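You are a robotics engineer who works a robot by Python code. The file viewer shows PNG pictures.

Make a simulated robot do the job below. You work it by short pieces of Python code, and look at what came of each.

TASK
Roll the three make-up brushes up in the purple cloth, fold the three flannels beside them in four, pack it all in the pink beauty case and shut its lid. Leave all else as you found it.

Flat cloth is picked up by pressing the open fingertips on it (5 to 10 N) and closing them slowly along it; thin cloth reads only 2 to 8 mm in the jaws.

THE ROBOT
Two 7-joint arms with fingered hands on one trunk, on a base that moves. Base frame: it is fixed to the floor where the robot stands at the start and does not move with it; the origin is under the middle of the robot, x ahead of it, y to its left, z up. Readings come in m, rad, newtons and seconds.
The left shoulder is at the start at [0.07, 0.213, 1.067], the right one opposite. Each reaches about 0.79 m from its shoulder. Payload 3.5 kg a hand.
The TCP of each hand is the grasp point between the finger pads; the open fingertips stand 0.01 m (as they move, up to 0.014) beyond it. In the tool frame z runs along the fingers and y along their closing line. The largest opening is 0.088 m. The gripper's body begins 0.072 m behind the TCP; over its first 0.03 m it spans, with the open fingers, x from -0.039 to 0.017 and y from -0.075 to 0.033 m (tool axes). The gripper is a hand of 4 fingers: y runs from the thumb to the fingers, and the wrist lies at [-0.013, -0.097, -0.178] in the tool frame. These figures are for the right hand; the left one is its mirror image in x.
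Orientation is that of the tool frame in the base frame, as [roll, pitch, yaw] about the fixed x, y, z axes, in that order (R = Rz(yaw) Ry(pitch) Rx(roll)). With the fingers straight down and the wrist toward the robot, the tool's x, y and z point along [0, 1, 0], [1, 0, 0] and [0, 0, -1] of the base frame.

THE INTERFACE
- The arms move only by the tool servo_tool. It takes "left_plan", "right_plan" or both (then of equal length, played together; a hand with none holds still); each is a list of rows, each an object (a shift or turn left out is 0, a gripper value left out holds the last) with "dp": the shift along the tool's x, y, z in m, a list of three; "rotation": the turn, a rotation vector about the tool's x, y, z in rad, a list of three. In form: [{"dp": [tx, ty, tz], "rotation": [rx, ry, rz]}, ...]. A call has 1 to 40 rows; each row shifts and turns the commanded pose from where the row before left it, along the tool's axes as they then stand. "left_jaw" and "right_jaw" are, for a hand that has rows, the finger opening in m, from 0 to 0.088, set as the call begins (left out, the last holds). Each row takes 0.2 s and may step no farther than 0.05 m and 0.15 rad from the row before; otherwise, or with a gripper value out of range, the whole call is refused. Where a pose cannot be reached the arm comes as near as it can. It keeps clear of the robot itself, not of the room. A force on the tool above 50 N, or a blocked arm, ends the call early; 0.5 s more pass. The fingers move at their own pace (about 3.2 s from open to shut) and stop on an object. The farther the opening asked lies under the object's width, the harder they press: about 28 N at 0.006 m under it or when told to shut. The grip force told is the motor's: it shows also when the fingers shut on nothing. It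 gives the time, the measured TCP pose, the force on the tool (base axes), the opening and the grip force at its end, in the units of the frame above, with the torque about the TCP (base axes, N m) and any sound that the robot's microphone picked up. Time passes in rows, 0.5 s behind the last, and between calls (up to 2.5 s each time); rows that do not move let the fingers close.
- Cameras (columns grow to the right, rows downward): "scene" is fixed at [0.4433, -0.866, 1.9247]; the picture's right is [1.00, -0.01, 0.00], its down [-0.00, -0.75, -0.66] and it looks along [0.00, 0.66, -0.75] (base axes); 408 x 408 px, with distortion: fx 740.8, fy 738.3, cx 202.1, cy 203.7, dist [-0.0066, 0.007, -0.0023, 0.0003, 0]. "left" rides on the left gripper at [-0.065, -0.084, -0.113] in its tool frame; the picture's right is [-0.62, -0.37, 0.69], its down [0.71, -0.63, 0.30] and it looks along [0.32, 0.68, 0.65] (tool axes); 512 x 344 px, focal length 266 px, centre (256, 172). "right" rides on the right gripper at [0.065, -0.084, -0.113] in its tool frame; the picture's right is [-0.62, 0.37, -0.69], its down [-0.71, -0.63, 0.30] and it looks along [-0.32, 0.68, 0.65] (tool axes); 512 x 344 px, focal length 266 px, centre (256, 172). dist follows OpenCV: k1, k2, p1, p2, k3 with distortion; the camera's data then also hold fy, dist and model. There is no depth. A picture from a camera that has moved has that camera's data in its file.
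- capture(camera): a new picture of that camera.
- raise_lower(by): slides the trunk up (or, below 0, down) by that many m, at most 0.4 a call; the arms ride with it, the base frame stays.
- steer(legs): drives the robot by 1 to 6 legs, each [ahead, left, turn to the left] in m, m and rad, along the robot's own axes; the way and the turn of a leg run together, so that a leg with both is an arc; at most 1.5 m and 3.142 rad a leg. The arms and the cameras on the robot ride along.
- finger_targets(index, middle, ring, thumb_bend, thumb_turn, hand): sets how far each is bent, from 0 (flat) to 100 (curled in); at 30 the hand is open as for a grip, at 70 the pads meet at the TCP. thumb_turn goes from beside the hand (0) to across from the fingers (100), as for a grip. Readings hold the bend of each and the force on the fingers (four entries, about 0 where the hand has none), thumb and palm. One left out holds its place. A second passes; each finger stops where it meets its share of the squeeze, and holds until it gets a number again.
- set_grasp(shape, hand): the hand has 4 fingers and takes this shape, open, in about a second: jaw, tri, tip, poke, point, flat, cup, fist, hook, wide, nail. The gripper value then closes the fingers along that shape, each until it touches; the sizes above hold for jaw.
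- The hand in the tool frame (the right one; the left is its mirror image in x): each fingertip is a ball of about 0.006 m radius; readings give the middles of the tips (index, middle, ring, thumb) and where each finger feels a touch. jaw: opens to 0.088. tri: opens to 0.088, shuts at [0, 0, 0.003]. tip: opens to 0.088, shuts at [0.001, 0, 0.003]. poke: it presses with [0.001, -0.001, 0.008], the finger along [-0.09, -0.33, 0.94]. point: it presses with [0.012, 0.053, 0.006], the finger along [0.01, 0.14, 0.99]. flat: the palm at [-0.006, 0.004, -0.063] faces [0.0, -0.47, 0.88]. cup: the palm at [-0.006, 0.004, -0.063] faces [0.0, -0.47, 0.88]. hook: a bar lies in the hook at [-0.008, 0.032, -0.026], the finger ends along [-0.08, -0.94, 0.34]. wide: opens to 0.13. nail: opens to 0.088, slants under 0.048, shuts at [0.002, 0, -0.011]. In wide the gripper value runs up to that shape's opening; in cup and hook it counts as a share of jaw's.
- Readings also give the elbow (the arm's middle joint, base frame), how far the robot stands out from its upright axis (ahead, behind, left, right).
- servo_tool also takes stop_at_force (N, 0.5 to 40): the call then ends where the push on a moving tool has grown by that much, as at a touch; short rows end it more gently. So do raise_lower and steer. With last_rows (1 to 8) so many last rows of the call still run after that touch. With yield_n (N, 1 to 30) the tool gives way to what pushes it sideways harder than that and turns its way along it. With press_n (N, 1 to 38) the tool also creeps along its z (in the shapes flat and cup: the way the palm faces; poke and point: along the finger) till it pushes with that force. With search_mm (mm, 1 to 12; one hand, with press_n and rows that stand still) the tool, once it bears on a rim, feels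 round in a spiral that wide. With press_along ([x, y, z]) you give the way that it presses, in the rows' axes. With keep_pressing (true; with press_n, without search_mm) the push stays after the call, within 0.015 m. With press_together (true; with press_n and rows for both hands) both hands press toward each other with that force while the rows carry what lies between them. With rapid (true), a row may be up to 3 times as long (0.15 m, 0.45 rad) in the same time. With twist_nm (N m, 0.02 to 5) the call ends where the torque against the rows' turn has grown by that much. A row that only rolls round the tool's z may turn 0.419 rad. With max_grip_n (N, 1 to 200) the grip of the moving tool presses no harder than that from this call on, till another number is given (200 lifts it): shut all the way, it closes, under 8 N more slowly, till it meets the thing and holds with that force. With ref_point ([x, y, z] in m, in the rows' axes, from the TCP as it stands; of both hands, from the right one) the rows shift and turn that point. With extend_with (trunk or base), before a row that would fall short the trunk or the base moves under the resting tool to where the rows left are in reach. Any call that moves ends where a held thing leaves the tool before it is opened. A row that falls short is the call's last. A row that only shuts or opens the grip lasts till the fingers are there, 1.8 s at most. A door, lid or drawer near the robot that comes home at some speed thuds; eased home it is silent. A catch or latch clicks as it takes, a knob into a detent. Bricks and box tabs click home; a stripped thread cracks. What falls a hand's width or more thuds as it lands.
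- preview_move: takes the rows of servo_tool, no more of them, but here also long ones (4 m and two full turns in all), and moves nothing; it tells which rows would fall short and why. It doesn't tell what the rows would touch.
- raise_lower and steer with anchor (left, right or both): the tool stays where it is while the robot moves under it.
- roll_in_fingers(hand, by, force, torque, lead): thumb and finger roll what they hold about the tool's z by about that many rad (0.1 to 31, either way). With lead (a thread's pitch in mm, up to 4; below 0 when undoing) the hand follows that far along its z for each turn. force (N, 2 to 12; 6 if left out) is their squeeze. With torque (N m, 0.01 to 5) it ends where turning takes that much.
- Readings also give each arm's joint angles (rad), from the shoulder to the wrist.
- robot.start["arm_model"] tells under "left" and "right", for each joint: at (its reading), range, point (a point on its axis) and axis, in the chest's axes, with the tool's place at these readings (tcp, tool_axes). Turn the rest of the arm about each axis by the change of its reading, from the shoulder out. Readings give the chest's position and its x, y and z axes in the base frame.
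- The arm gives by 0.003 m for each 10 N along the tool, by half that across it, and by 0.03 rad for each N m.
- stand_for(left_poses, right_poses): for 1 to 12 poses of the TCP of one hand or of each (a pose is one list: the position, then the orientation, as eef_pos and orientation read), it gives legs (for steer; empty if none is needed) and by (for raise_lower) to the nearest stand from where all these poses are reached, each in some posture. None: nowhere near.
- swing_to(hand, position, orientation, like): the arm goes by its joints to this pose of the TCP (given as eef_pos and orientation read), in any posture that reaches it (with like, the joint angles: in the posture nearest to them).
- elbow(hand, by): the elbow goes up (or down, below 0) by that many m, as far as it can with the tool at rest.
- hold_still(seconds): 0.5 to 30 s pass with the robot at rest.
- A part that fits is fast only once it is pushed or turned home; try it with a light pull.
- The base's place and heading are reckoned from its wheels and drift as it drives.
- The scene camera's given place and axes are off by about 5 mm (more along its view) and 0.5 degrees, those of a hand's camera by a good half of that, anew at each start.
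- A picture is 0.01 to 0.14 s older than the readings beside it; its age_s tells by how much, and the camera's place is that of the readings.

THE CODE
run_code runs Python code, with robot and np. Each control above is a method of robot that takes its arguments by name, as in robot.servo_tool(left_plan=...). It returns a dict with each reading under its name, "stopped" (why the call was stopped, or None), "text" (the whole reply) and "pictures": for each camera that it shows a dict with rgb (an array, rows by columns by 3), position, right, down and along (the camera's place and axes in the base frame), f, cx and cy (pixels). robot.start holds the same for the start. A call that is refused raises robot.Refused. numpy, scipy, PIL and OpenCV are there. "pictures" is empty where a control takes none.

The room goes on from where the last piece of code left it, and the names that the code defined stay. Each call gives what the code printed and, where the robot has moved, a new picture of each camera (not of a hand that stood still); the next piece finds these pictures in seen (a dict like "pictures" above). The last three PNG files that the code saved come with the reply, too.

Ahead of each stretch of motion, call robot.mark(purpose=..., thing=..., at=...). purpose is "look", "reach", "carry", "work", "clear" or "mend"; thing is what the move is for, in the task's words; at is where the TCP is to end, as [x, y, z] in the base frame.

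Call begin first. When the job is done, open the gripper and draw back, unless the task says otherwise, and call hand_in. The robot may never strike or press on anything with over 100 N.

Request:
begin()

```text
The code runs in /workdir/runs/start0.
t: 0.0
left_eef_pos: [0.5613, 0.0061, 1.1652]
left_orientation: [3.14, 0.0, 1.567]
left_force: [0.0, 0.0, 0.0]
left_ft_torque: [0.0, 0.0, 0.0]
left_finger_gap: 0.0875
left_gripper_force: 0.1
left_shape: jaw
left_bend: [30.0, 30.0, 30.0, 30.0, 97.0]
left_finger forces: [0.0, 0.0, 0.0, 0.0, 0.0, 0.0]
left_fingertips: [[-0.0057, 0.0489, 0.0022], [0.0088, 0.0501, 0.0028], [0.0229, 0.0503, 0.0003], [-0.0001, -0.0498, 0.0015]]
left_joint angles: [2.69, -0.168, 0.689, 1.086, 0.848, -0.829, -0.213]
left_elbow: [0.216, 0.146, 1.316]
right_eef_pos: [0.352, -0.4369, 1.0939]
right_orientation: [-3.133, -0.007, 1.571]
right_force: [0.0, 0.0, 0.0]
right_ft_torque: [0.0, 0.0, 0.0]
right_finger_gap: 0.0875
right_gripper_force: 0.0
right_shape: jaw
right_bend: [30.0, 30.0, 30.0, 30.0, 97.0]
right_finger forces: [0.0, 0.0, 0.0, 0.1, 0.0, 0.0]
right_fingertips: [[0.0054, 0.0481, 0.0022], [-0.0088, 0.0498, 0.0032], [-0.0225, 0.0499, 0.0009], [0.0001, -0.0494, 0.0004]]
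right_joint angles: [2.782, -0.077, -1.457, 1.923, -1.3, -0.51, -0.309]
right_elbow: [0.1771, -0.2189, 1.3441]
trunk travel left (down, up): [-0.63, 0.21]
robot x, y, heading: [-0.0013, 0.0011, 0.001]
stands out: [0.63, 0.26, 0.27, 0.5]
chest position: [0.0028, -0.0014, 1.0672]
chest axes: [[1.0, 0.0, -0.0024], [0.0, 1.0, 0.0013], [0.0024, -0.0013, 1.0]]
at 0 s; pictures: scene, right, left
```

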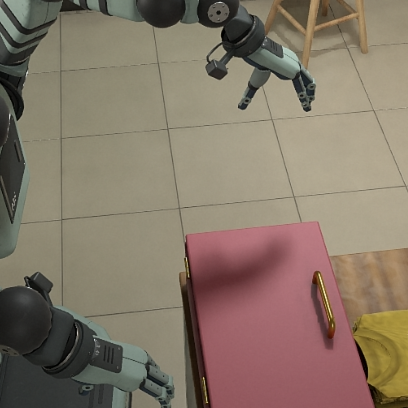

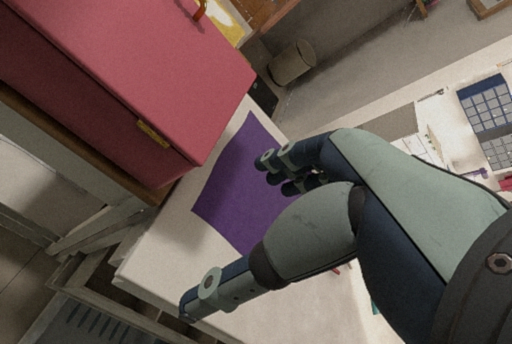

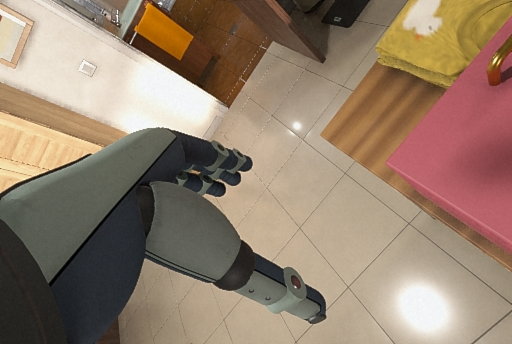

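```python
import numpy as np, cv2
from PIL import Image
print(robot.start.keys())
P=robot.start['pictures']
for k,v in P.items():
    print(k,{a:(np.round(b,4).tolist() if a!='rgb' and not isinstance(b,(str,dict)) else None) for a,b in v.items()})
def save(p,name,s=2.5,crop=None):
    im=np.array(p['rgb'])
    if crop: im=im[crop[1]:crop[3],crop[0]:crop[2]]
    im=cv2.resize(im,None,fx=s,fy=s,interpolation=cv2.INTER_CUBIC)
    Image.fromarray(im).save(name)
for k in P: save(P[k],k+'0.png')
print(robot.start['arm_model'])
print([m for m in dir(robot) if not m.startswith('_')])
```

```text
dict_keys(['stopped', 'text', 't', 'left_eef_pos', 'left_orientation', 'left_force', 'left_ft_torque', 'left_finger_gap', 'left_gripper_force', 'left_shape', 'left_bend', 'left_finger forces', 'left_fingertips', 'left_joint angles', 'left_elbow', 'right_eef_pos', 'right_orientation', 'right_force', 'right_ft_torque', 'right_finger_gap', 'right_gripper_force', 'right_shape', 'right_bend', 'right_finger forces', 'right_fingertips', 'right_joint angles', 'right_elbow', 'trunk travel left (down, up)', 'robot x, y, heading', 'stands out', 'chest position', 'chest axes', 'pictures', 'arm_model'])
scene {'position': [0.4433, -0.866, 1.9247], 'right': [1.0, -0.0057, 0.0], 'down': [-0.0043, -0.7517, -0.6594], 'along': [0.0038, 0.6594, -0.7518], 'f': 740.8, 'cx': 202.1, 'cy': 203.7, 'fy': 738.3, 'dist': [-0.0066, 0.007, -0.0023, 0.0003, 0.0], 'model': None, 'age_s': 0.064, 'rgb': None}
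right {'position': [0.2691, -0.3722, 1.2087], 'right': [0.3742, -0.6247, 0.6853], 'down': [-0.6332, -0.7121, -0.3033], 'along': [0.6775, -0.3205, -0.6621], 'f': 265.5, 'cx': 256.0, 'cy': 172.0, 'age_s': 0.028, 'rgb': None}
left {'position': [0.4771, -0.059, 1.2771], 'right': [-0.3698, -0.6187, -0.6931], 'down': [-0.6272, 0.7167, -0.3051], 'along': [0.6855, 0.3218, -0.6531], 'f': 265.5, 'cx': 256.0, 'cy': 172.0, 'age_s': 0.043, 'rgb': None}
{'left': {'at': [2.68868, -0.1672, 0.68871, 1.08629, 0.84788, -0.82886, -0.21363], 'range': [[-1.15192, 2.96706], [-0.40143, 2.56563], [-2.56563, 2.56563], [0.03491, 2.51327], [-1.46608, 1.46608], [-2.00713, 2.00713], [-3.00197, 3.00197]], 'point': [[0.0674, 0.1467, 0.0001], [0.0674, 0.2142, 0.0001], [0.1054, 0.1996, 0.0787], [0.2128, 0.1473, 0.2496], [0.3867, 0.0115, 0.2853], [0.4578, 0.0225, 0.2781], [0.4911, 0.0222, 0.2344]], 'axis': [[0.0, -1.0, 0.0013], [-0.9003, 0.0006, 0.4353], [-0.4293, 0.1653, -0.8879], [0.6281, 0.7611, -0.162], [0.0776, 0.1458, 0.9863], [0.165, -0.9775, 0.1315], [-0.6072, 0.0044, 0.7946]], 'slides': [False, False, False, False, False, False, False], 'tcp': [0.5558, 0.009, 0.101], 'tool_axes': [[0.0034, 1.0, -0.0029], [1.0, -0.0034, 0.0067], [0.0067, -0.0029, -1.0]]}, 'right': {'at': [2.78188, -0.07749, -1.4577, 1.9237, -1.30097, -0.51016, -0.30857], 'range': [[-1.15192, 2.96706], [-0.40143, 2.56563], [-2.56563, 2.56563], [0.03491, 2.51327], [-1.46608, 1.46608], [-2.00713, 2.00713], [-3.00197, 3.00197]], 'point': [[0.0674, -0.1441, 0.0005], [0.0674, -0.2115, 0.0006], [0.0983, -0.2046, 0.0833], [0.1741, -0.217, 0.2772], [0.1858, -0.4368, 0.2384], [0.2505, -0.4474, 0.2079], [0.2835, -0.4473, 0.1639]], 'axis': [[0.0, -1.0, 0.0013], [0.9368, -0.0004, -0.3497], [0.3487, 0.0786, 0.9339], [0.9278, 0.1121, -0.3558], [-0.373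, 0.2686, -0.8881], [-0.2436, -0.952, -0.1857], [0.5991, 0.0029, -0.8007]], 'slides': [False, False, False, False, False, False, False], 'tcp': [0.3468, -0.4342, 0.0298], 'tool_axes': [[0.0003, 1.0, 0.0039], [1.0, -0.0003, -0.0034], [-0.0034, 0.0039, -1.0]]}}
['Refused', 'start']
at 0 s; pictures: scene0.png, right0.png, left0.png
```

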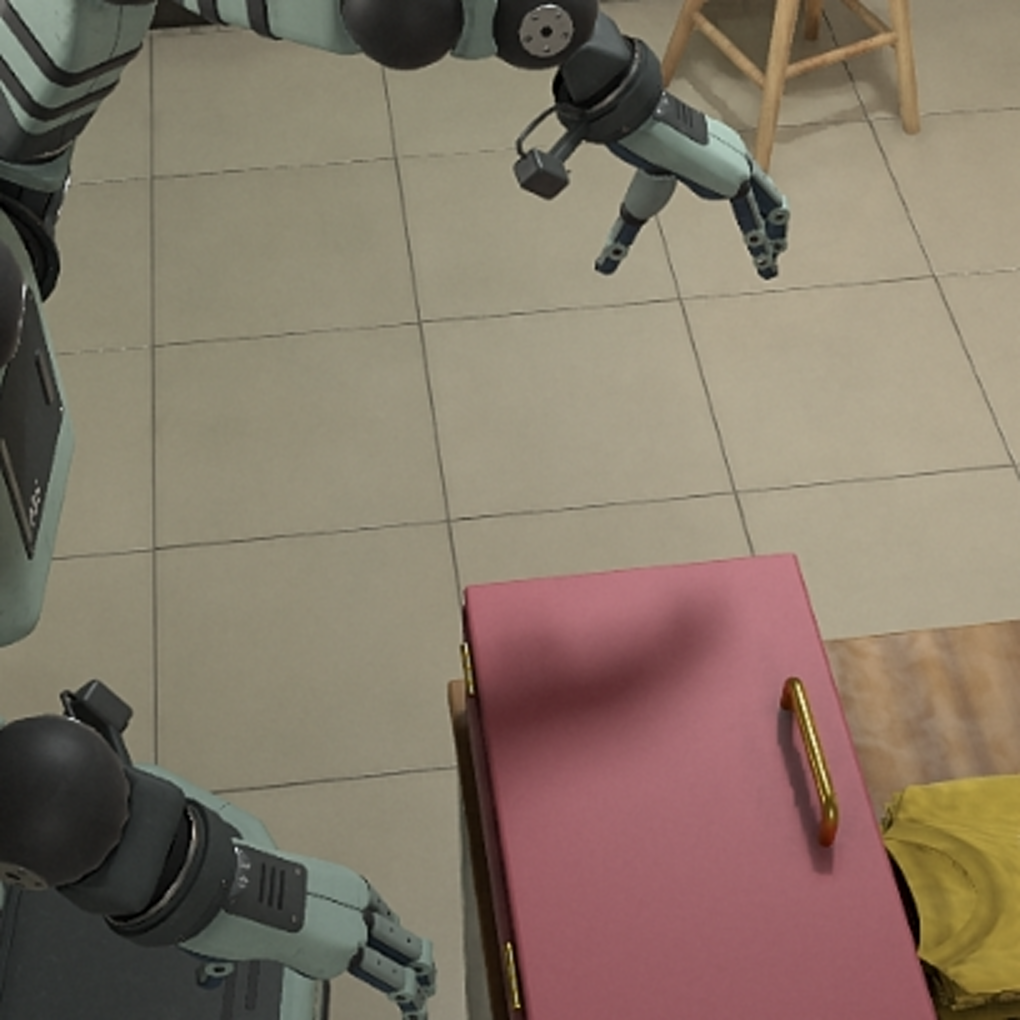

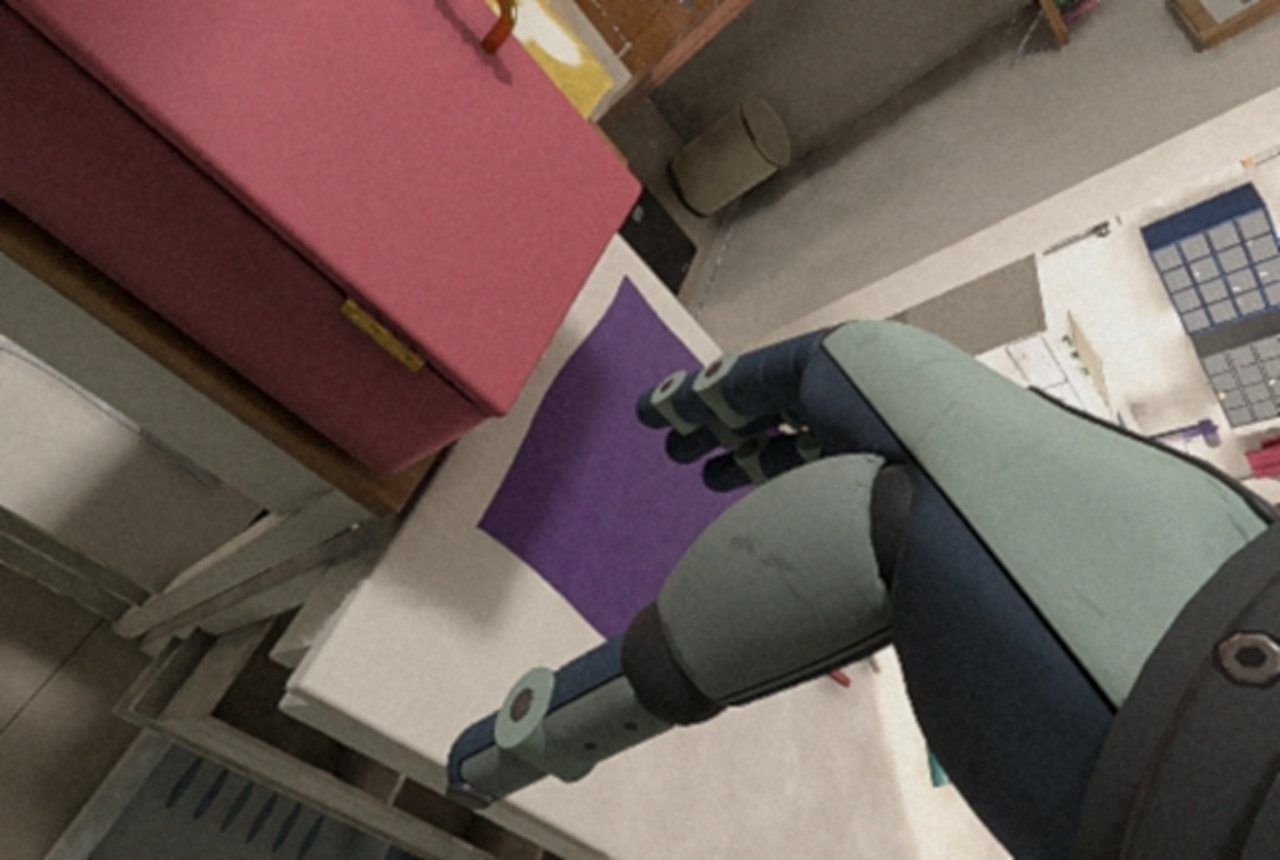

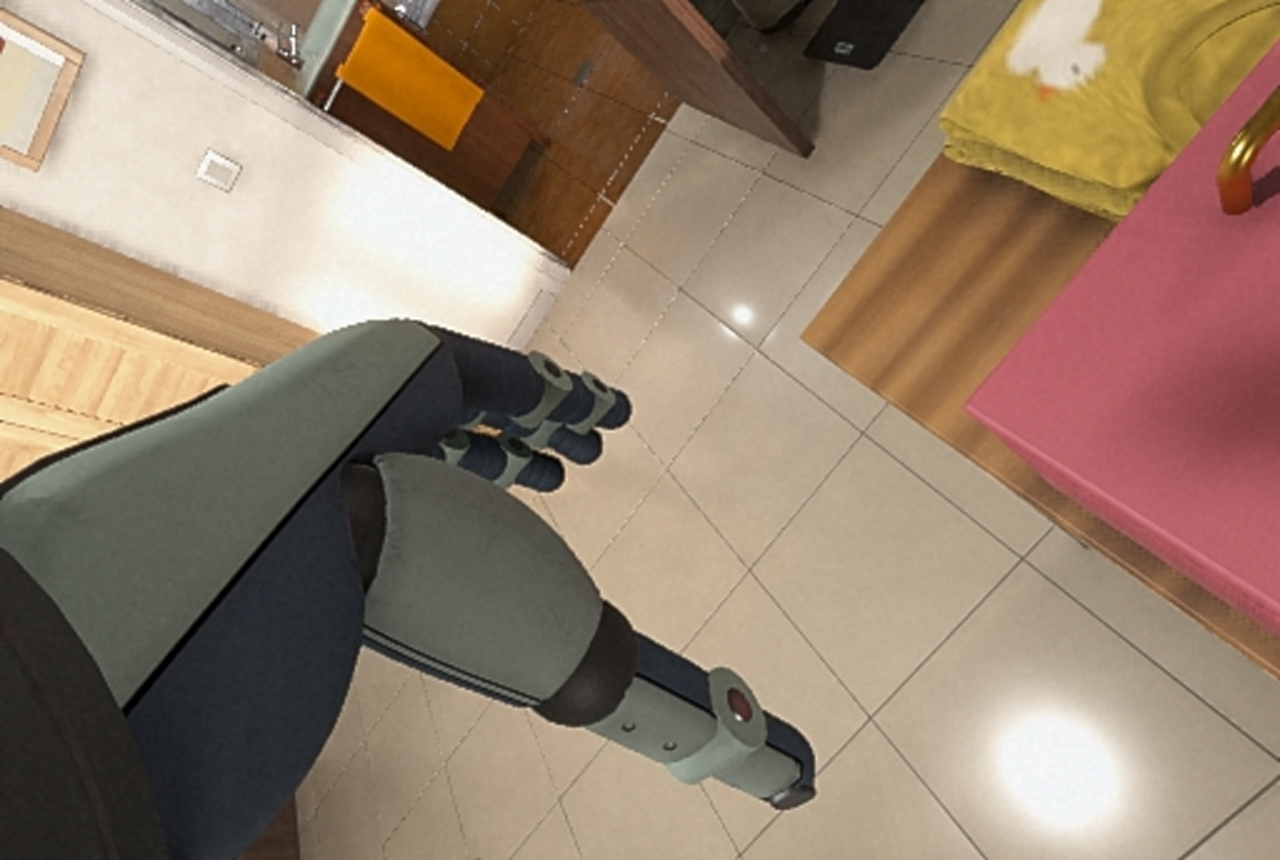

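```python
from scipy.spatial.transform import Rotation as Rot
def ray(p,u,v):
    f=p['f']; fy=p.get('fy',f) or f
    if p.get('dist') is not None:
        K=np.array([[f,0,p['cx']],[0,fy,p['cy']],[0,0,1]])
        x,y=cv2.undistortPoints(np.array([[[u,v]]],float),K,np.array(p['dist'],float))[0,0]
    else:
        x,y=(u-p['cx'])/f,(v-p['cy'])/fy
    d=np.array(p['along'])+x*np.array(p['right'])+y*np.array(p['down'])
    return np.array(p['position'],float),d/np.linalg.norm(d)
def onz(p,u,v,z):
    o,d=ray(p,u,v); return o+d*(z-o[2])/d[2]
def tri(*obs):
    A=np.zeros((3,3));b=np.zeros(3);R=[]
    for p,u,v in obs:
        o,d=ray(p,u,v);M=np.eye(3)-np.outer(d,d);A+=M;b+=M@o;R.append((o,M))
    X=np.linalg.solve(A,b)
    return X,[round(float(np.linalg.norm(M@(X-o))),4) for o,M in R]
def proj(p,X):
    d=np.array(X,float)-np.array(p['position'])
    z=d@np.array(p['along']);f=p['f'];fy=p.get('fy',f) or f
    return np.array([p['cx']+f*(d@np.array(p['right']))/z,p['cy']+fy*(d@np.array(p['down']))/z])
np.set_printoptions(precision=4,suppress=True,linewidth=150)
S,Rr,L=P['scene'],P['right'],P['left']
print('far-left',tri((S,796/2.5,553/2.5),(L,966/2.5,408/2.5)))
print('handle left foot',tri((S,787/2.5,705/2.5),(L,1237/2.5,208/2.5)))
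print('handle right foot',tri((S,828/2.5,840/2.5),(Rr,490/2.5,48/2.5)))
print('hinge right, left end',tri((S,508/2.5,944/2.5),(Rr,346/2.5,306/2.5)))
print('hinge right, right end',tri((S,517/2.5,1008/2.5),(Rr,418/2.5,366/2.5)))
for z in (0.95,1.0,1.03):
    print(z,onz(S,466/2.5,588/2.5,z),onz(S,796/2.5,553/2.5,z),onz(Rr,500/2.5,414/2.5,z),onz(Rr,640/2.5,187/2.5,z))
print('table',tri((S,450/2.5,682/2.5),(Rr,0,0)))
```

```text
far-left (array([ 0.6455, -0.061 ,  0.9606]), [0.0004, 0.0004])
handle left foot (array([ 0.627 , -0.1868,  0.9611]), [0.0014, 0.0014])
handle right foot (array([ 0.6406, -0.2836,  0.9587]), [0.0011, 0.0011])
hinge right, left end (array([ 0.4482, -0.3473,  0.9495]), [0.0007, 0.0007])
hinge right, right end (array([ 0.4535, -0.3862,  0.9479]), [0.0014, 0.0014])
0.95 [ 0.4213 -0.0819  0.95  ] [ 0.6474 -0.0524  0.95  ] [ 0.4678 -0.4277  0.95  ] [ 0.696  -0.4003  0.95  ]
1.0 [ 0.4225 -0.1221  1.    ] [ 0.6369 -0.0941  1.    ] [ 0.4294 -0.417   1.    ] [ 0.6135 -0.3948  1.    ]
1.03 [ 0.4231 -0.1462  1.03  ] [ 0.6307 -0.1192  1.03  ] [ 0.4063 -0.4106  1.03  ] [ 0.564  -0.3916  1.03  ]
table (array([ 0.4123, -0.2143,  0.998 ]), [0.0158, 0.0158])
at 0 s; pictures: none, as the robot has not moved
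```

```python
for z in (0.86,0.85,0.84,0.82,0.8):
    print(z,'case bottom',onz(Rr,385/2.5,472/2.5,z),'wood corner',onz(Rr,395/2.5,512/2.5,z), onz(S,450/2.5,682/2.5,z), onz(L,803/2.5,338/2.5,z))
for z in (0.8,0.75,0.7,0.65,0.6):
    print(z,'cloth',[onz(Rr,u/2.5,v/2.5,z)[:2] for u,v in [(478,526),(626,275),(605,640)]],'table',[onz(Rr,u/2.5,v/2.5,z)[:2] for u,v in [(287,685),(617,233),(600,855)]],'brush',onz(Rr,845/2.5,682/2.5,z)[:2],'teal',onz(Rr,938/2.5,780/2.5,z)[:2])
save(Rr,'r_a.png',5,(60,60,320,260))
save(Rr,'r_b.png',5,(260,180,460,344))
```

```text
0.86 case bottom [ 0.4513 -0.4186  0.86  ] wood corner [ 0.4379 -0.4373  0.86  ] [ 0.4087 -0.095   0.86  ] [ 0.8411 -0.0213  0.86  ]
0.85 case bottom [ 0.4566 -0.4199  0.85  ] wood corner [ 0.4428 -0.4392  0.85  ] [ 0.4084 -0.0877  0.85  ] [ 0.8498 -0.0204  0.85  ]
0.84 case bottom [ 0.4618 -0.4212  0.84  ] wood corner [ 0.4476 -0.4411  0.84  ] [ 0.408  -0.0805  0.84  ] [ 0.8586 -0.0195  0.84  ]
0.82 case bottom [ 0.4723 -0.4239  0.82  ] wood corner [ 0.4573 -0.4448  0.82  ] [ 0.4074 -0.066   0.82  ] [ 0.876  -0.0177  0.82  ]
0.8 case bottom [ 0.4827 -0.4265  0.8   ] wood corner [ 0.467  -0.4485  0.8   ] [ 0.4067 -0.0515  0.8   ] [ 0.8935 -0.0159  0.8   ]
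0.8 cloth [array([ 0.5006, -0.499 ]), array([ 0.8207, -0.4674]), array([ 0.5045, -0.6361])] table [array([ 0.3532, -0.4658]), array([ 0.8538, -0.4322]), array([ 0.3827, -0.7086])] brush [ 0.6685 -0.9386] teal [ 0.6756 -1.1481]
0.75 cloth [array([ 0.5289, -0.5146]), array([ 0.8881, -0.479 ]), array([ 0.5333, -0.6684])] table [array([ 0.3635, -0.4773]), array([ 0.9254, -0.4396]), array([ 0.3966, -0.7498])] brush [ 0.7173 -1.0079] teal [ 0.7254 -1.243 ]
0.7 cloth [array([ 0.5572, -0.5301]), array([ 0.9556, -0.4906]), array([ 0.5621, -0.7007])] table [array([ 0.3738, -0.4887]), array([ 0.9969, -0.4469]), array([ 0.4105, -0.7909])] brush [ 0.7662 -1.0772] teal [ 0.7751 -1.3379]
0.65 cloth [array([ 0.5855, -0.5456]), array([ 1.0231, -0.5023]), array([ 0.5909, -0.733 ])] table [array([ 0.3841, -0.5002]), array([ 1.0684, -0.4543]), array([ 0.4244, -0.8321])] brush [ 0.815  -1.1464] teal [ 0.8248 -1.4328]
0.6 cloth [array([ 0.6139, -0.5611]), array([ 1.0906, -0.5139]), array([ 0.6197, -0.7653])] table [array([ 0.3944, -0.5116]), array([ 1.14  , -0.4616]), array([ 0.4383, -0.8732])] brush [ 0.8639 -1.2157] teal [ 0.8746 -1.5278]
at 0 s; pictures: r_a.png, r_b.png
```

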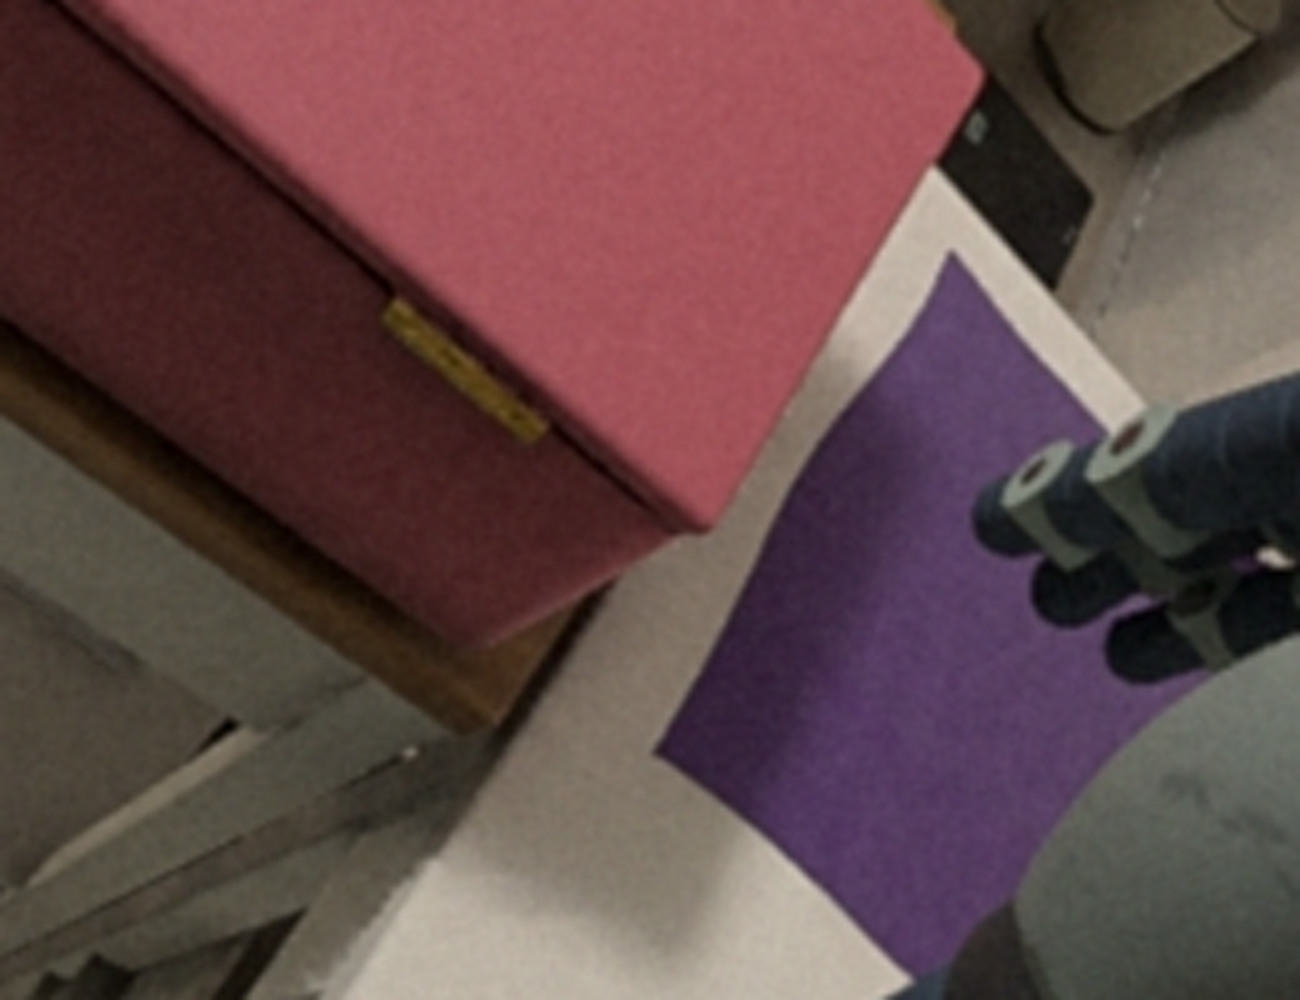

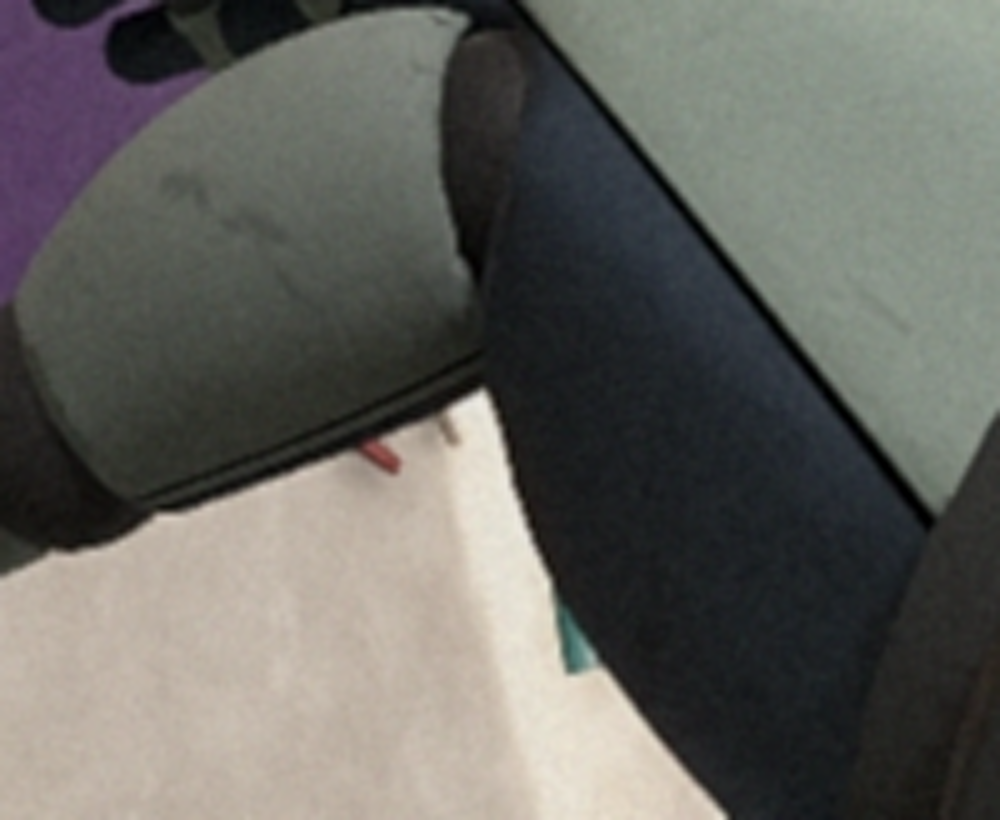

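```python
from scipy.spatial.transform import Slerp
st={'r':robot.start}
def upd(r):
    st['r']={**st['r'],**{k:v for k,v in r.items() if k!='pictures'}}
    return r
def pose(h):
    r=st['r']; return np.array(r[h+'_eef_pos'],float),Rot.from_euler('xyz',r[h+'_orientation'])
def down(yaw_deg,tilt_deg=0,side_deg=0):
    # tool y horizontal along yaw; tilt>0 swings the fingers (z) toward +y (forward); side about tool y
    a=np.radians(yaw_deg)
    y=np.array([np.cos(a),np.sin(a),0]);z=np.array([0,0,-1.]);x=np.cross(y,z)
    R=Rot.from_matrix(np.c_[x,y,z])
    return R*Rot.from_rotvec([-np.radians(tilt_deg),0,0])*Rot.from_rotvec([0,np.radians(side_deg),0])
def rows_from(p0,R0,poses):
    rows=[]
    for p,R in poses:
        rows.append({'dp':R0.inv().apply(np.array(p)-p0).tolist(),'rotation':(R0.inv()*R).as_rotvec().tolist()})
        p0,R0=np.array(p,float),R
    return rows
def dense(p0,R0,wps,blend=0.03):
    pts=[np.array(p0,float)]+[np.array(w[0],float) for w in wps]; Rs=[R0]+[w[1] for w in wps]
    Ps=[];Qs=[]
    for i in range(len(pts)-1):
        sl=Slerp([0,1],Rot.concatenate([Rs[i],Rs[i+1]]))
        L=max(np.linalg.norm(pts[i+1]-pts[i]),(Rs[i].inv()*Rs[i+1]).magnitude()/3,1e-4)
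        n=max(2,int(L/0.001))
        for t in np.arange(n)/n:
            Ps.append(pts[i]*(1-t)+pts[i+1]*t);Qs.append(sl(t))
    Ps.append(pts[-1]);Qs.append(Rs[-1]);Ps=np.array(Ps)
    w=int(blend/0.001)
    if w>0 and len(wps)>1:
        out=Ps.copy();N=len(Ps)
        for i in range(N):
            k=min(w,i,N-1-i); out[i]=Ps[i-k:i+k+1].mean(0)
        Ps=out
    return Ps,Qs
def path(h,wps,v=0.04,w=0.12,n=None,blend=0.03,start=None):
    p0,R0=start or pose(h)
    Ps,Qs=dense(p0,R0,wps,blend)
    ds=np.array([max(np.linalg.norm(Ps[i+1]-Ps[i])/v,(Qs[i].inv()*Qs[i+1]).magnitude()/w,1e-9) for i in range(len(Ps)-1)])
    s=np.r_[0,np.cumsum(ds)]
    if n is None: n=max(1,int(np.ceil(s[-1]+ (1.5 if s[-1]>1.5 else 0.5))))
    wt=np.ones(n)
    if n>=4: wt[0]=wt[-1]=0.45; wt[1]=wt[-2]=0.85
    ts=np.cumsum(wt)/wt.sum()*s[-1]
    out=[]
    for t in ts:
        i=min(max(np.searchsorted(s,t)-1,0),len(ds)-1);f=np.clip((t-s[i])/ds[i],0,1)
        out.append((Ps[i]*(1-f)+Ps[i+1]*f,Qs[i]*Rot.from_rotvec((Qs[i].inv()*Qs[i+1]).as_rotvec()*f)))
    return rows_from(p0,R0,out)
def brief(r,hs=('left','right')):
    print('t',r.get('t'),'stopped:',r.get('stopped'),'base',r.get('robot x, y, heading'),'trunk',r.get('trunk travel left (down, up)'))
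    for h in hs:
        if h+'_eef_pos' in r: print(' ',h,r[h+'_eef_pos'],r[h+'_orientation'],'F',r[h+'_force'],'gap',r[h+'_finger_gap'],'grip',r[h+'_gripper_force'],'ff',r.get(h+'_finger forces'),'q',r.get(h+'_joint angles'))
    for k in r:
        if 'sound' in k: print(k,r[k])
rows=path('right',[([0.36,-0.58,1.30],down(-50))])
print(len(rows))
print(robot.preview_move(right_plan=rows)['text'])
```

```text
9
every row is in reach
right fingertips at the last pose, as now bent (base frame): [[0.394, -0.613, 1.299], [0.384, -0.623, 1.298], [0.373, -0.632, 1.301], [0.326, -0.54, 1.3]]
at 0 s; pictures: scene
```

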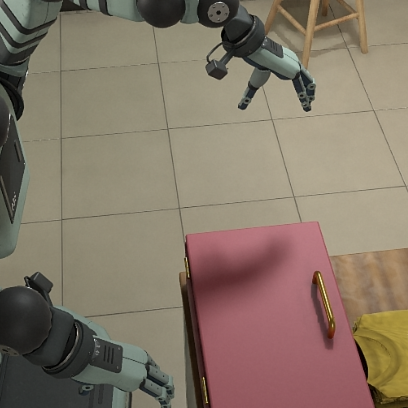

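```python
robot.mark(purpose='look',thing='purple cloth, brushes and flannels',at=[0.36,-0.58,1.30])
r=upd(robot.servo_tool(right_plan=rows)); brief(r)
print(r['text'])
c=robot.capture(camera='right'); print(c.keys())
R1=c['pictures']['right']; save(R1,'r1.png',2.5)
```

```text
t 3.0 stopped: None base [-0.0013, 0.0011, 0.001] trunk [-0.63, 0.21]
  left [0.5612, 0.0066, 1.1651] [3.14, 0.0, 1.567] F [0.0, 0.3, -0.1] gap 0.0875 grip 0.0 ff [0.0, 0.0, 0.0, 0.1, 0.1, 0.0] q [2.69, -0.166, 0.688, 1.087, 0.848, -0.829, -0.215]
  right [0.3585, -0.5786, 1.3014] [3.14, 0.0, 0.695] F [0.2, 0.1, -0.1] gap 0.0877 grip 0.0 ff [0.0, 0.0, 0.1, 0.0, 0.1, 0.0] q [2.953, 0.318, -1.101, 0.726, -0.833, -1.335, 0.634]
t: 3.0
left_eef_pos: [0.5612, 0.0066, 1.1651]
left_orientation: [3.14, 0.0, 1.567]
left_force: [0.0, 0.3, -0.1]
left_ft_torque: [-0.04, 0.01, 0.0]
left_finger_gap: 0.0875
left_gripper_force: 0.0
left_shape: jaw
left_bend: [30.0, 30.0, 30.0, 30.0, 97.0]
left_finger forces: [0.0, 0.0, 0.0, 0.1, 0.1, 0.0]
left_fingertips: [[-0.0057, 0.0489, 0.0022], [0.0088, 0.0501, 0.0028], [0.0229, 0.0503, 0.0003], [-0.0001, -0.0498, 0.0015]]
left_joint angles: [2.69, -0.166, 0.688, 1.087, 0.848, -0.829, -0.215]
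left_elbow: [0.216, 0.146, 1.316]
right_eef_pos: [0.3585, -0.5786, 1.3014]
right_orientation: [3.14, 0.0, 0.695]
right_force: [0.2, 0.1, -0.1]
right_ft_torque: [-0.01, 0.02, -0.02]
right_finger_gap: 0.0877
right_gripper_force: 0.0
right_shape: jaw
right_bend: [30.0, 30.0, 30.0, 30.0, 97.0]
right_finger forces: [0.0, 0.0, 0.1, 0.0, 0.1, 0.0]
right_fingertips: [[0.0054, 0.0481, 0.0022], [-0.0088, 0.0498, 0.0032], [-0.0225, 0.0499, 0.0009], [0.0001, -0.0494, 0.0004]]
right_joint angles: [2.953, 0.318, -1.101, 0.726, -0.833, -1.335, 0.634]
right_elbow: [0.1341, -0.3298, 1.3319]
right joints allow a turn about the tool's z of: [1.222, -0.698]
trunk travel left (down, up): [-0.63, 0.21]
robot x, y, heading: [-0.0013, 0.0011, 0.001]
stands out: [0.63, 0.26, 0.27, 0.64]
chest position: [0.0026, -0.0017, 1.0672]
chest axes: [[1.0, 0.0, -0.0023], [0.0, 1.0, 0.0016], [0.0023, -0.0016, 1.0]]
dict_keys(['stopped', 'text', 'taken', 'pictures'])
at 3 s; pictures: scene, right, r1.png
```

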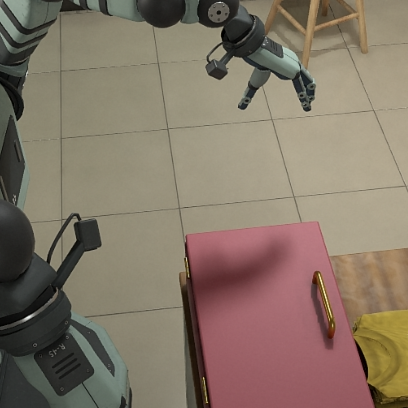

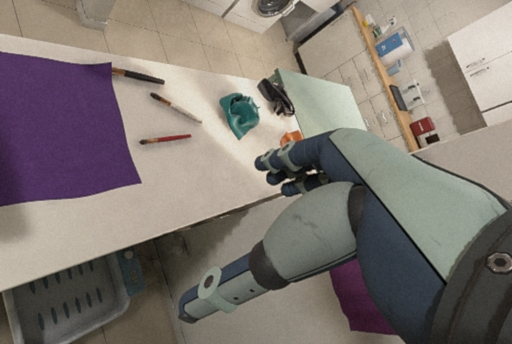

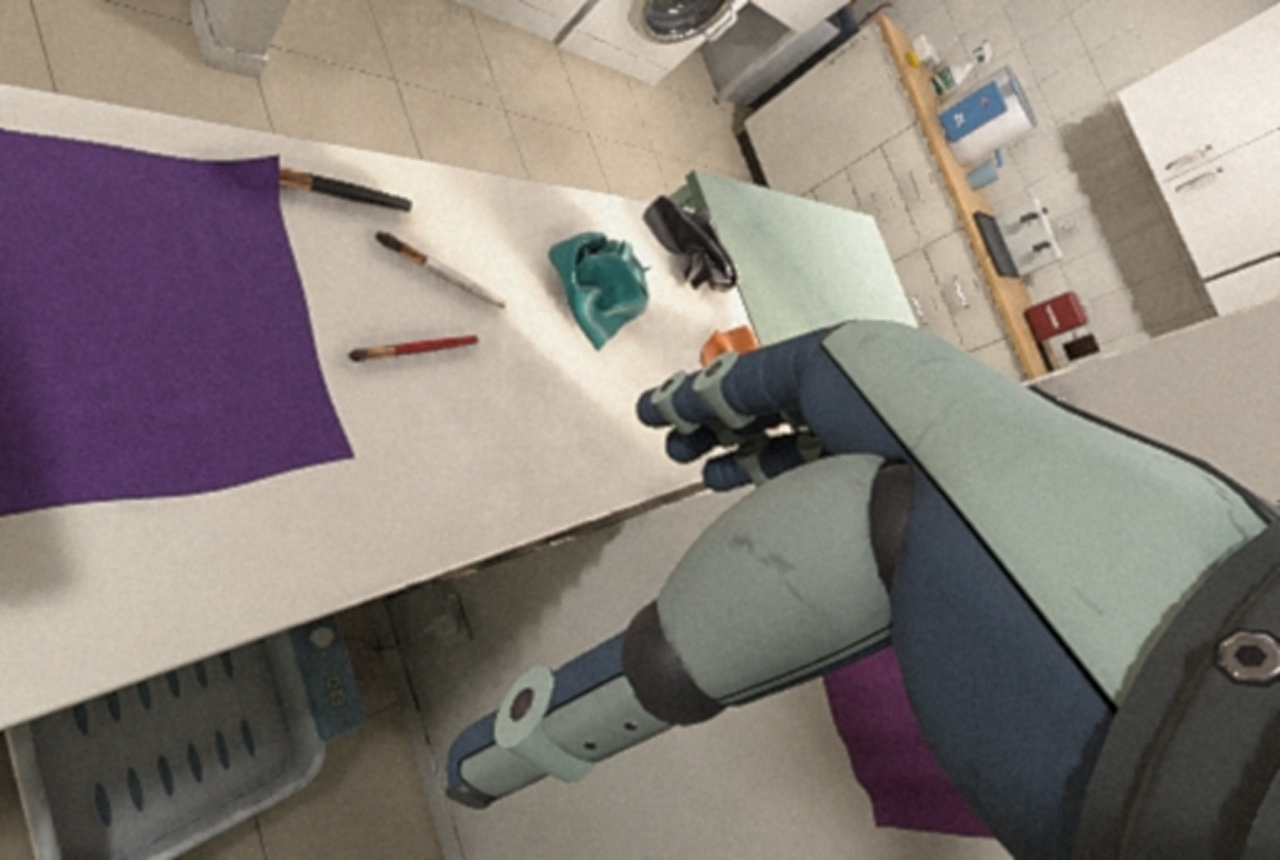

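```python
R0p=Rr
print('red end',tri((R0p,848/2.5,683/2.5),(R1,477/2.5,340/2.5)))
print('white end',tri((R0p,878/2.5,671/2.5),(R1,503/2.5,304/2.5)))
print('teal',tri((R0p,935/2.5,785/2.5),(R1,598/2.5,349/2.5)))
for z in (0.8,0.77):
  print(z)
  for n,(u,v) in dict(cloth_nr=(353,457),cloth_fr=(279,156),edge0=(0,728),edge1=(440,575),edge2=(700,482),far0=(0,85),far1=(640,200),sec0=(390,600),sec1=(455,860),mag0=(875,825),mag1=(825,675),black=(690,240),orange=(725,345),teal=(600,290)).items():
    print('  ',n,onz(R1,u/2.5,v/2.5,z))
for n,(u,v) in dict(b0=(320,770),b1=(165,858),b2=(5,735)).items(): print(n,onz(R1,u/2.5,v/2.5,0.2),onz(R1,u/2.5,v/2.5,0.0))
save(R1,'r_a.png',5,(80,40,340,200))
save(R1,'r_b.png',4,(0,180,420,344))
```

```text
red end (array([ 0.6343, -0.8936,  0.8365]), [0.0009, 0.0009])
white end (array([ 0.6844, -0.9441,  0.8334]), [0.0007, 0.0007])
teal (array([ 0.64  , -1.0907,  0.8272]), [0.0001, 0.0001])
0.8
   cloth_nr [ 0.5165 -0.7518  0.8   ]
   cloth_fr [ 0.8392 -0.7272  0.8   ]
   edge0 [ 0.3518 -0.5004  0.8   ]
   edge1 [ 0.3899 -0.8188  0.8   ]
   edge2 [ 0.4473 -1.2667  0.8   ]
   far0 [ 0.8385 -0.5211  0.8   ]
   far1 [ 0.9378 -1.3072  0.8   ]
   sec0 [ 0.3767 -0.7642  0.8   ]
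   sec1 [ 0.1419 -0.7829  0.8   ]
   mag0 [-0.1295 -1.4743  0.8   ]
   mag1 [ 0.1075 -1.4547  0.8   ]
   black [ 0.8859 -1.4219  0.8   ]
   orange [ 0.6827 -1.438   0.8   ]
   teal [ 0.749  -1.1536  0.8   ]
0.77
   cloth_nr [ 0.5244 -0.7655  0.77  ]
   cloth_fr [ 0.8629 -0.7397  0.77  ]
   edge0 [ 0.3517 -0.5019  0.77  ]
   edge1 [ 0.3917 -0.8357  0.77  ]
   edge2 [ 0.4518 -1.3055  0.77  ]
   far0 [ 0.8622 -0.5235  0.77  ]
   far1 [ 0.9663 -1.348   0.77  ]
   sec0 [ 0.3778 -0.7784  0.77  ]
   sec1 [ 0.1316 -0.7981  0.77  ]
   mag0 [-0.1531 -1.5232  0.77  ]
   mag1 [ 0.0954 -1.5027  0.77  ]
   black [ 0.9118 -1.4683  0.77  ]
   orange [ 0.6987 -1.4851  0.77  ]
   teal [ 0.7682 -1.1869  0.77  ]
b0 [ 0.1602 -0.8901  0.2   ] [ 0.1282 -0.9589  0.    ]
b1 [ 0.1262 -0.6809  0.2   ] [ 0.0886 -0.7154  0.    ]
b2 [ 0.3392 -0.5326  0.2   ] [ 0.3366 -0.5427  0.    ]
at 3 s; pictures: r_a.png, r_b.png
```

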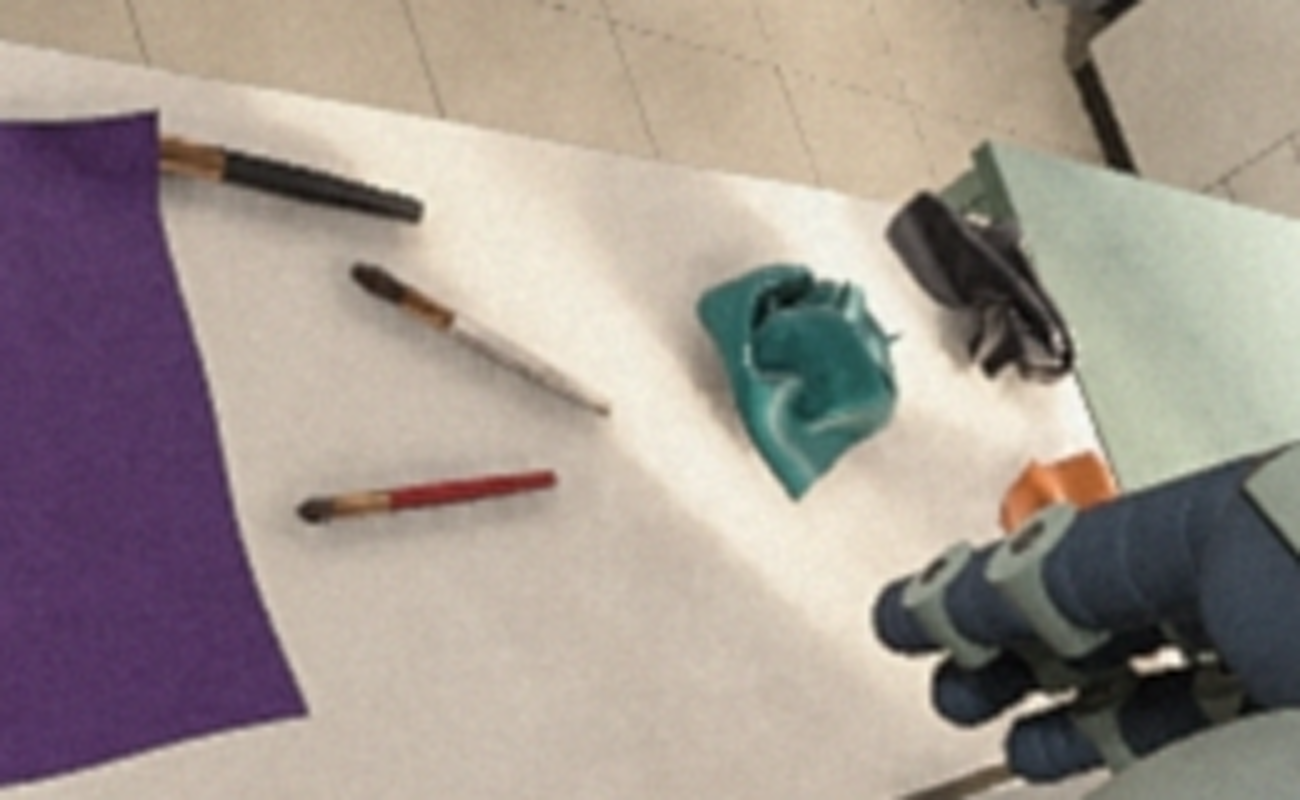

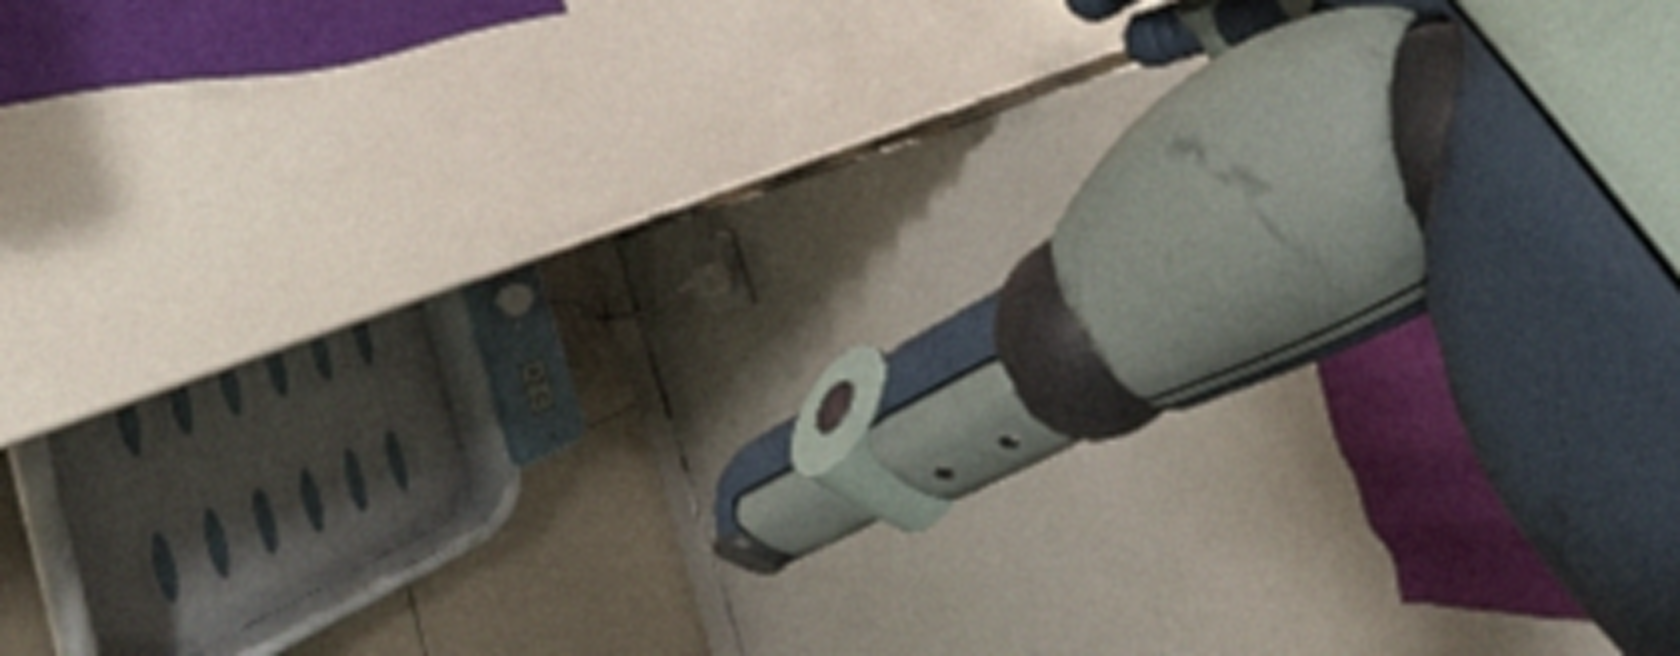

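```python
def sample(p,X):
    d=X-np.array(p['position']);z=d@np.array(p['along']);f=p['f'];fy=p.get('fy',f) or f
    zz=np.where(z>1e-3,z,1e-3)
    u=p['cx']+f*(d@np.array(p['right']))/zz;v=p['cy']+fy*(d@np.array(p['down']))/zz
    u=np.where(z>1e-3,u,-10);v=np.where(z>1e-3,v,-10)
    return cv2.remap(np.array(p['rgb']),np.clip(u,-10,2000).astype(np.float32),np.clip(v,-10,2000).astype(np.float32),cv2.INTER_CUBIC)
def level(p,W=1100,H=1000,f=520,pitch=None):
    a=np.array(p['along']);
    if pitch is not None:
        h=a[:2]/np.linalg.norm(a[:2]);a=np.r_[h*np.cos(pitch),-np.sin(pitch)]
    rt=np.cross(a,[0,0,1]);rt/=np.linalg.norm(rt);dn=np.cross(a,rt)
    U,V=np.meshgrid(np.arange(W)-W/2,np.arange(H)-H/2)
    X=np.array(p['position'])+a+U[...,None]/f*rt+V[...,None]/f*dn
    return sample(p,X)
def ortho(p,z,xr,yr,res,grid=0.5):
    # picture: up=+x, left=+y
    xs=np.arange(xr[1],xr[0],-res);ys=np.arange(yr[1],yr[0],-res)
    Y,X=np.meshgrid(ys,xs);im=sample(p,np.dstack([X,Y,np.full_like(X,z)])).copy()
    if grid:
        for g in np.arange(np.ceil(xr[0]/grid)*grid,xr[1],grid):
            v=int(round((xr[1]-g)/res));cv2.line(im,(0,v),(im.shape[1],v),(0,255,255),1);cv2.putText(im,'x%.2f'%g,(2,v-3),0,0.45,(255,0,0),1)
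        for g in np.arange(np.ceil(yr[0]/grid)*grid,yr[1],grid):
            u=int(round((yr[1]-g)/res));cv2.line(im,(u,0),(u,im.shape[0]),(0,255,255),1);cv2.putText(im,'y%.2f'%g,(u+2,14),0,0.45,(255,0,0),1)
    return im
Image.fromarray(np.hstack([level(L,900,900,420),level(R0p,900,900,420)])).save('a.png')
Image.fromarray(level(R1)).save('b.png')
Image.fromarray(np.hstack([ortho(p,0,(-0.5,4),(-3,2.5),0.01) for p in (L,R0p,R1)])).save('c.png')
```

```text
at 3 s; pictures: a.png, b.png, c.png
```

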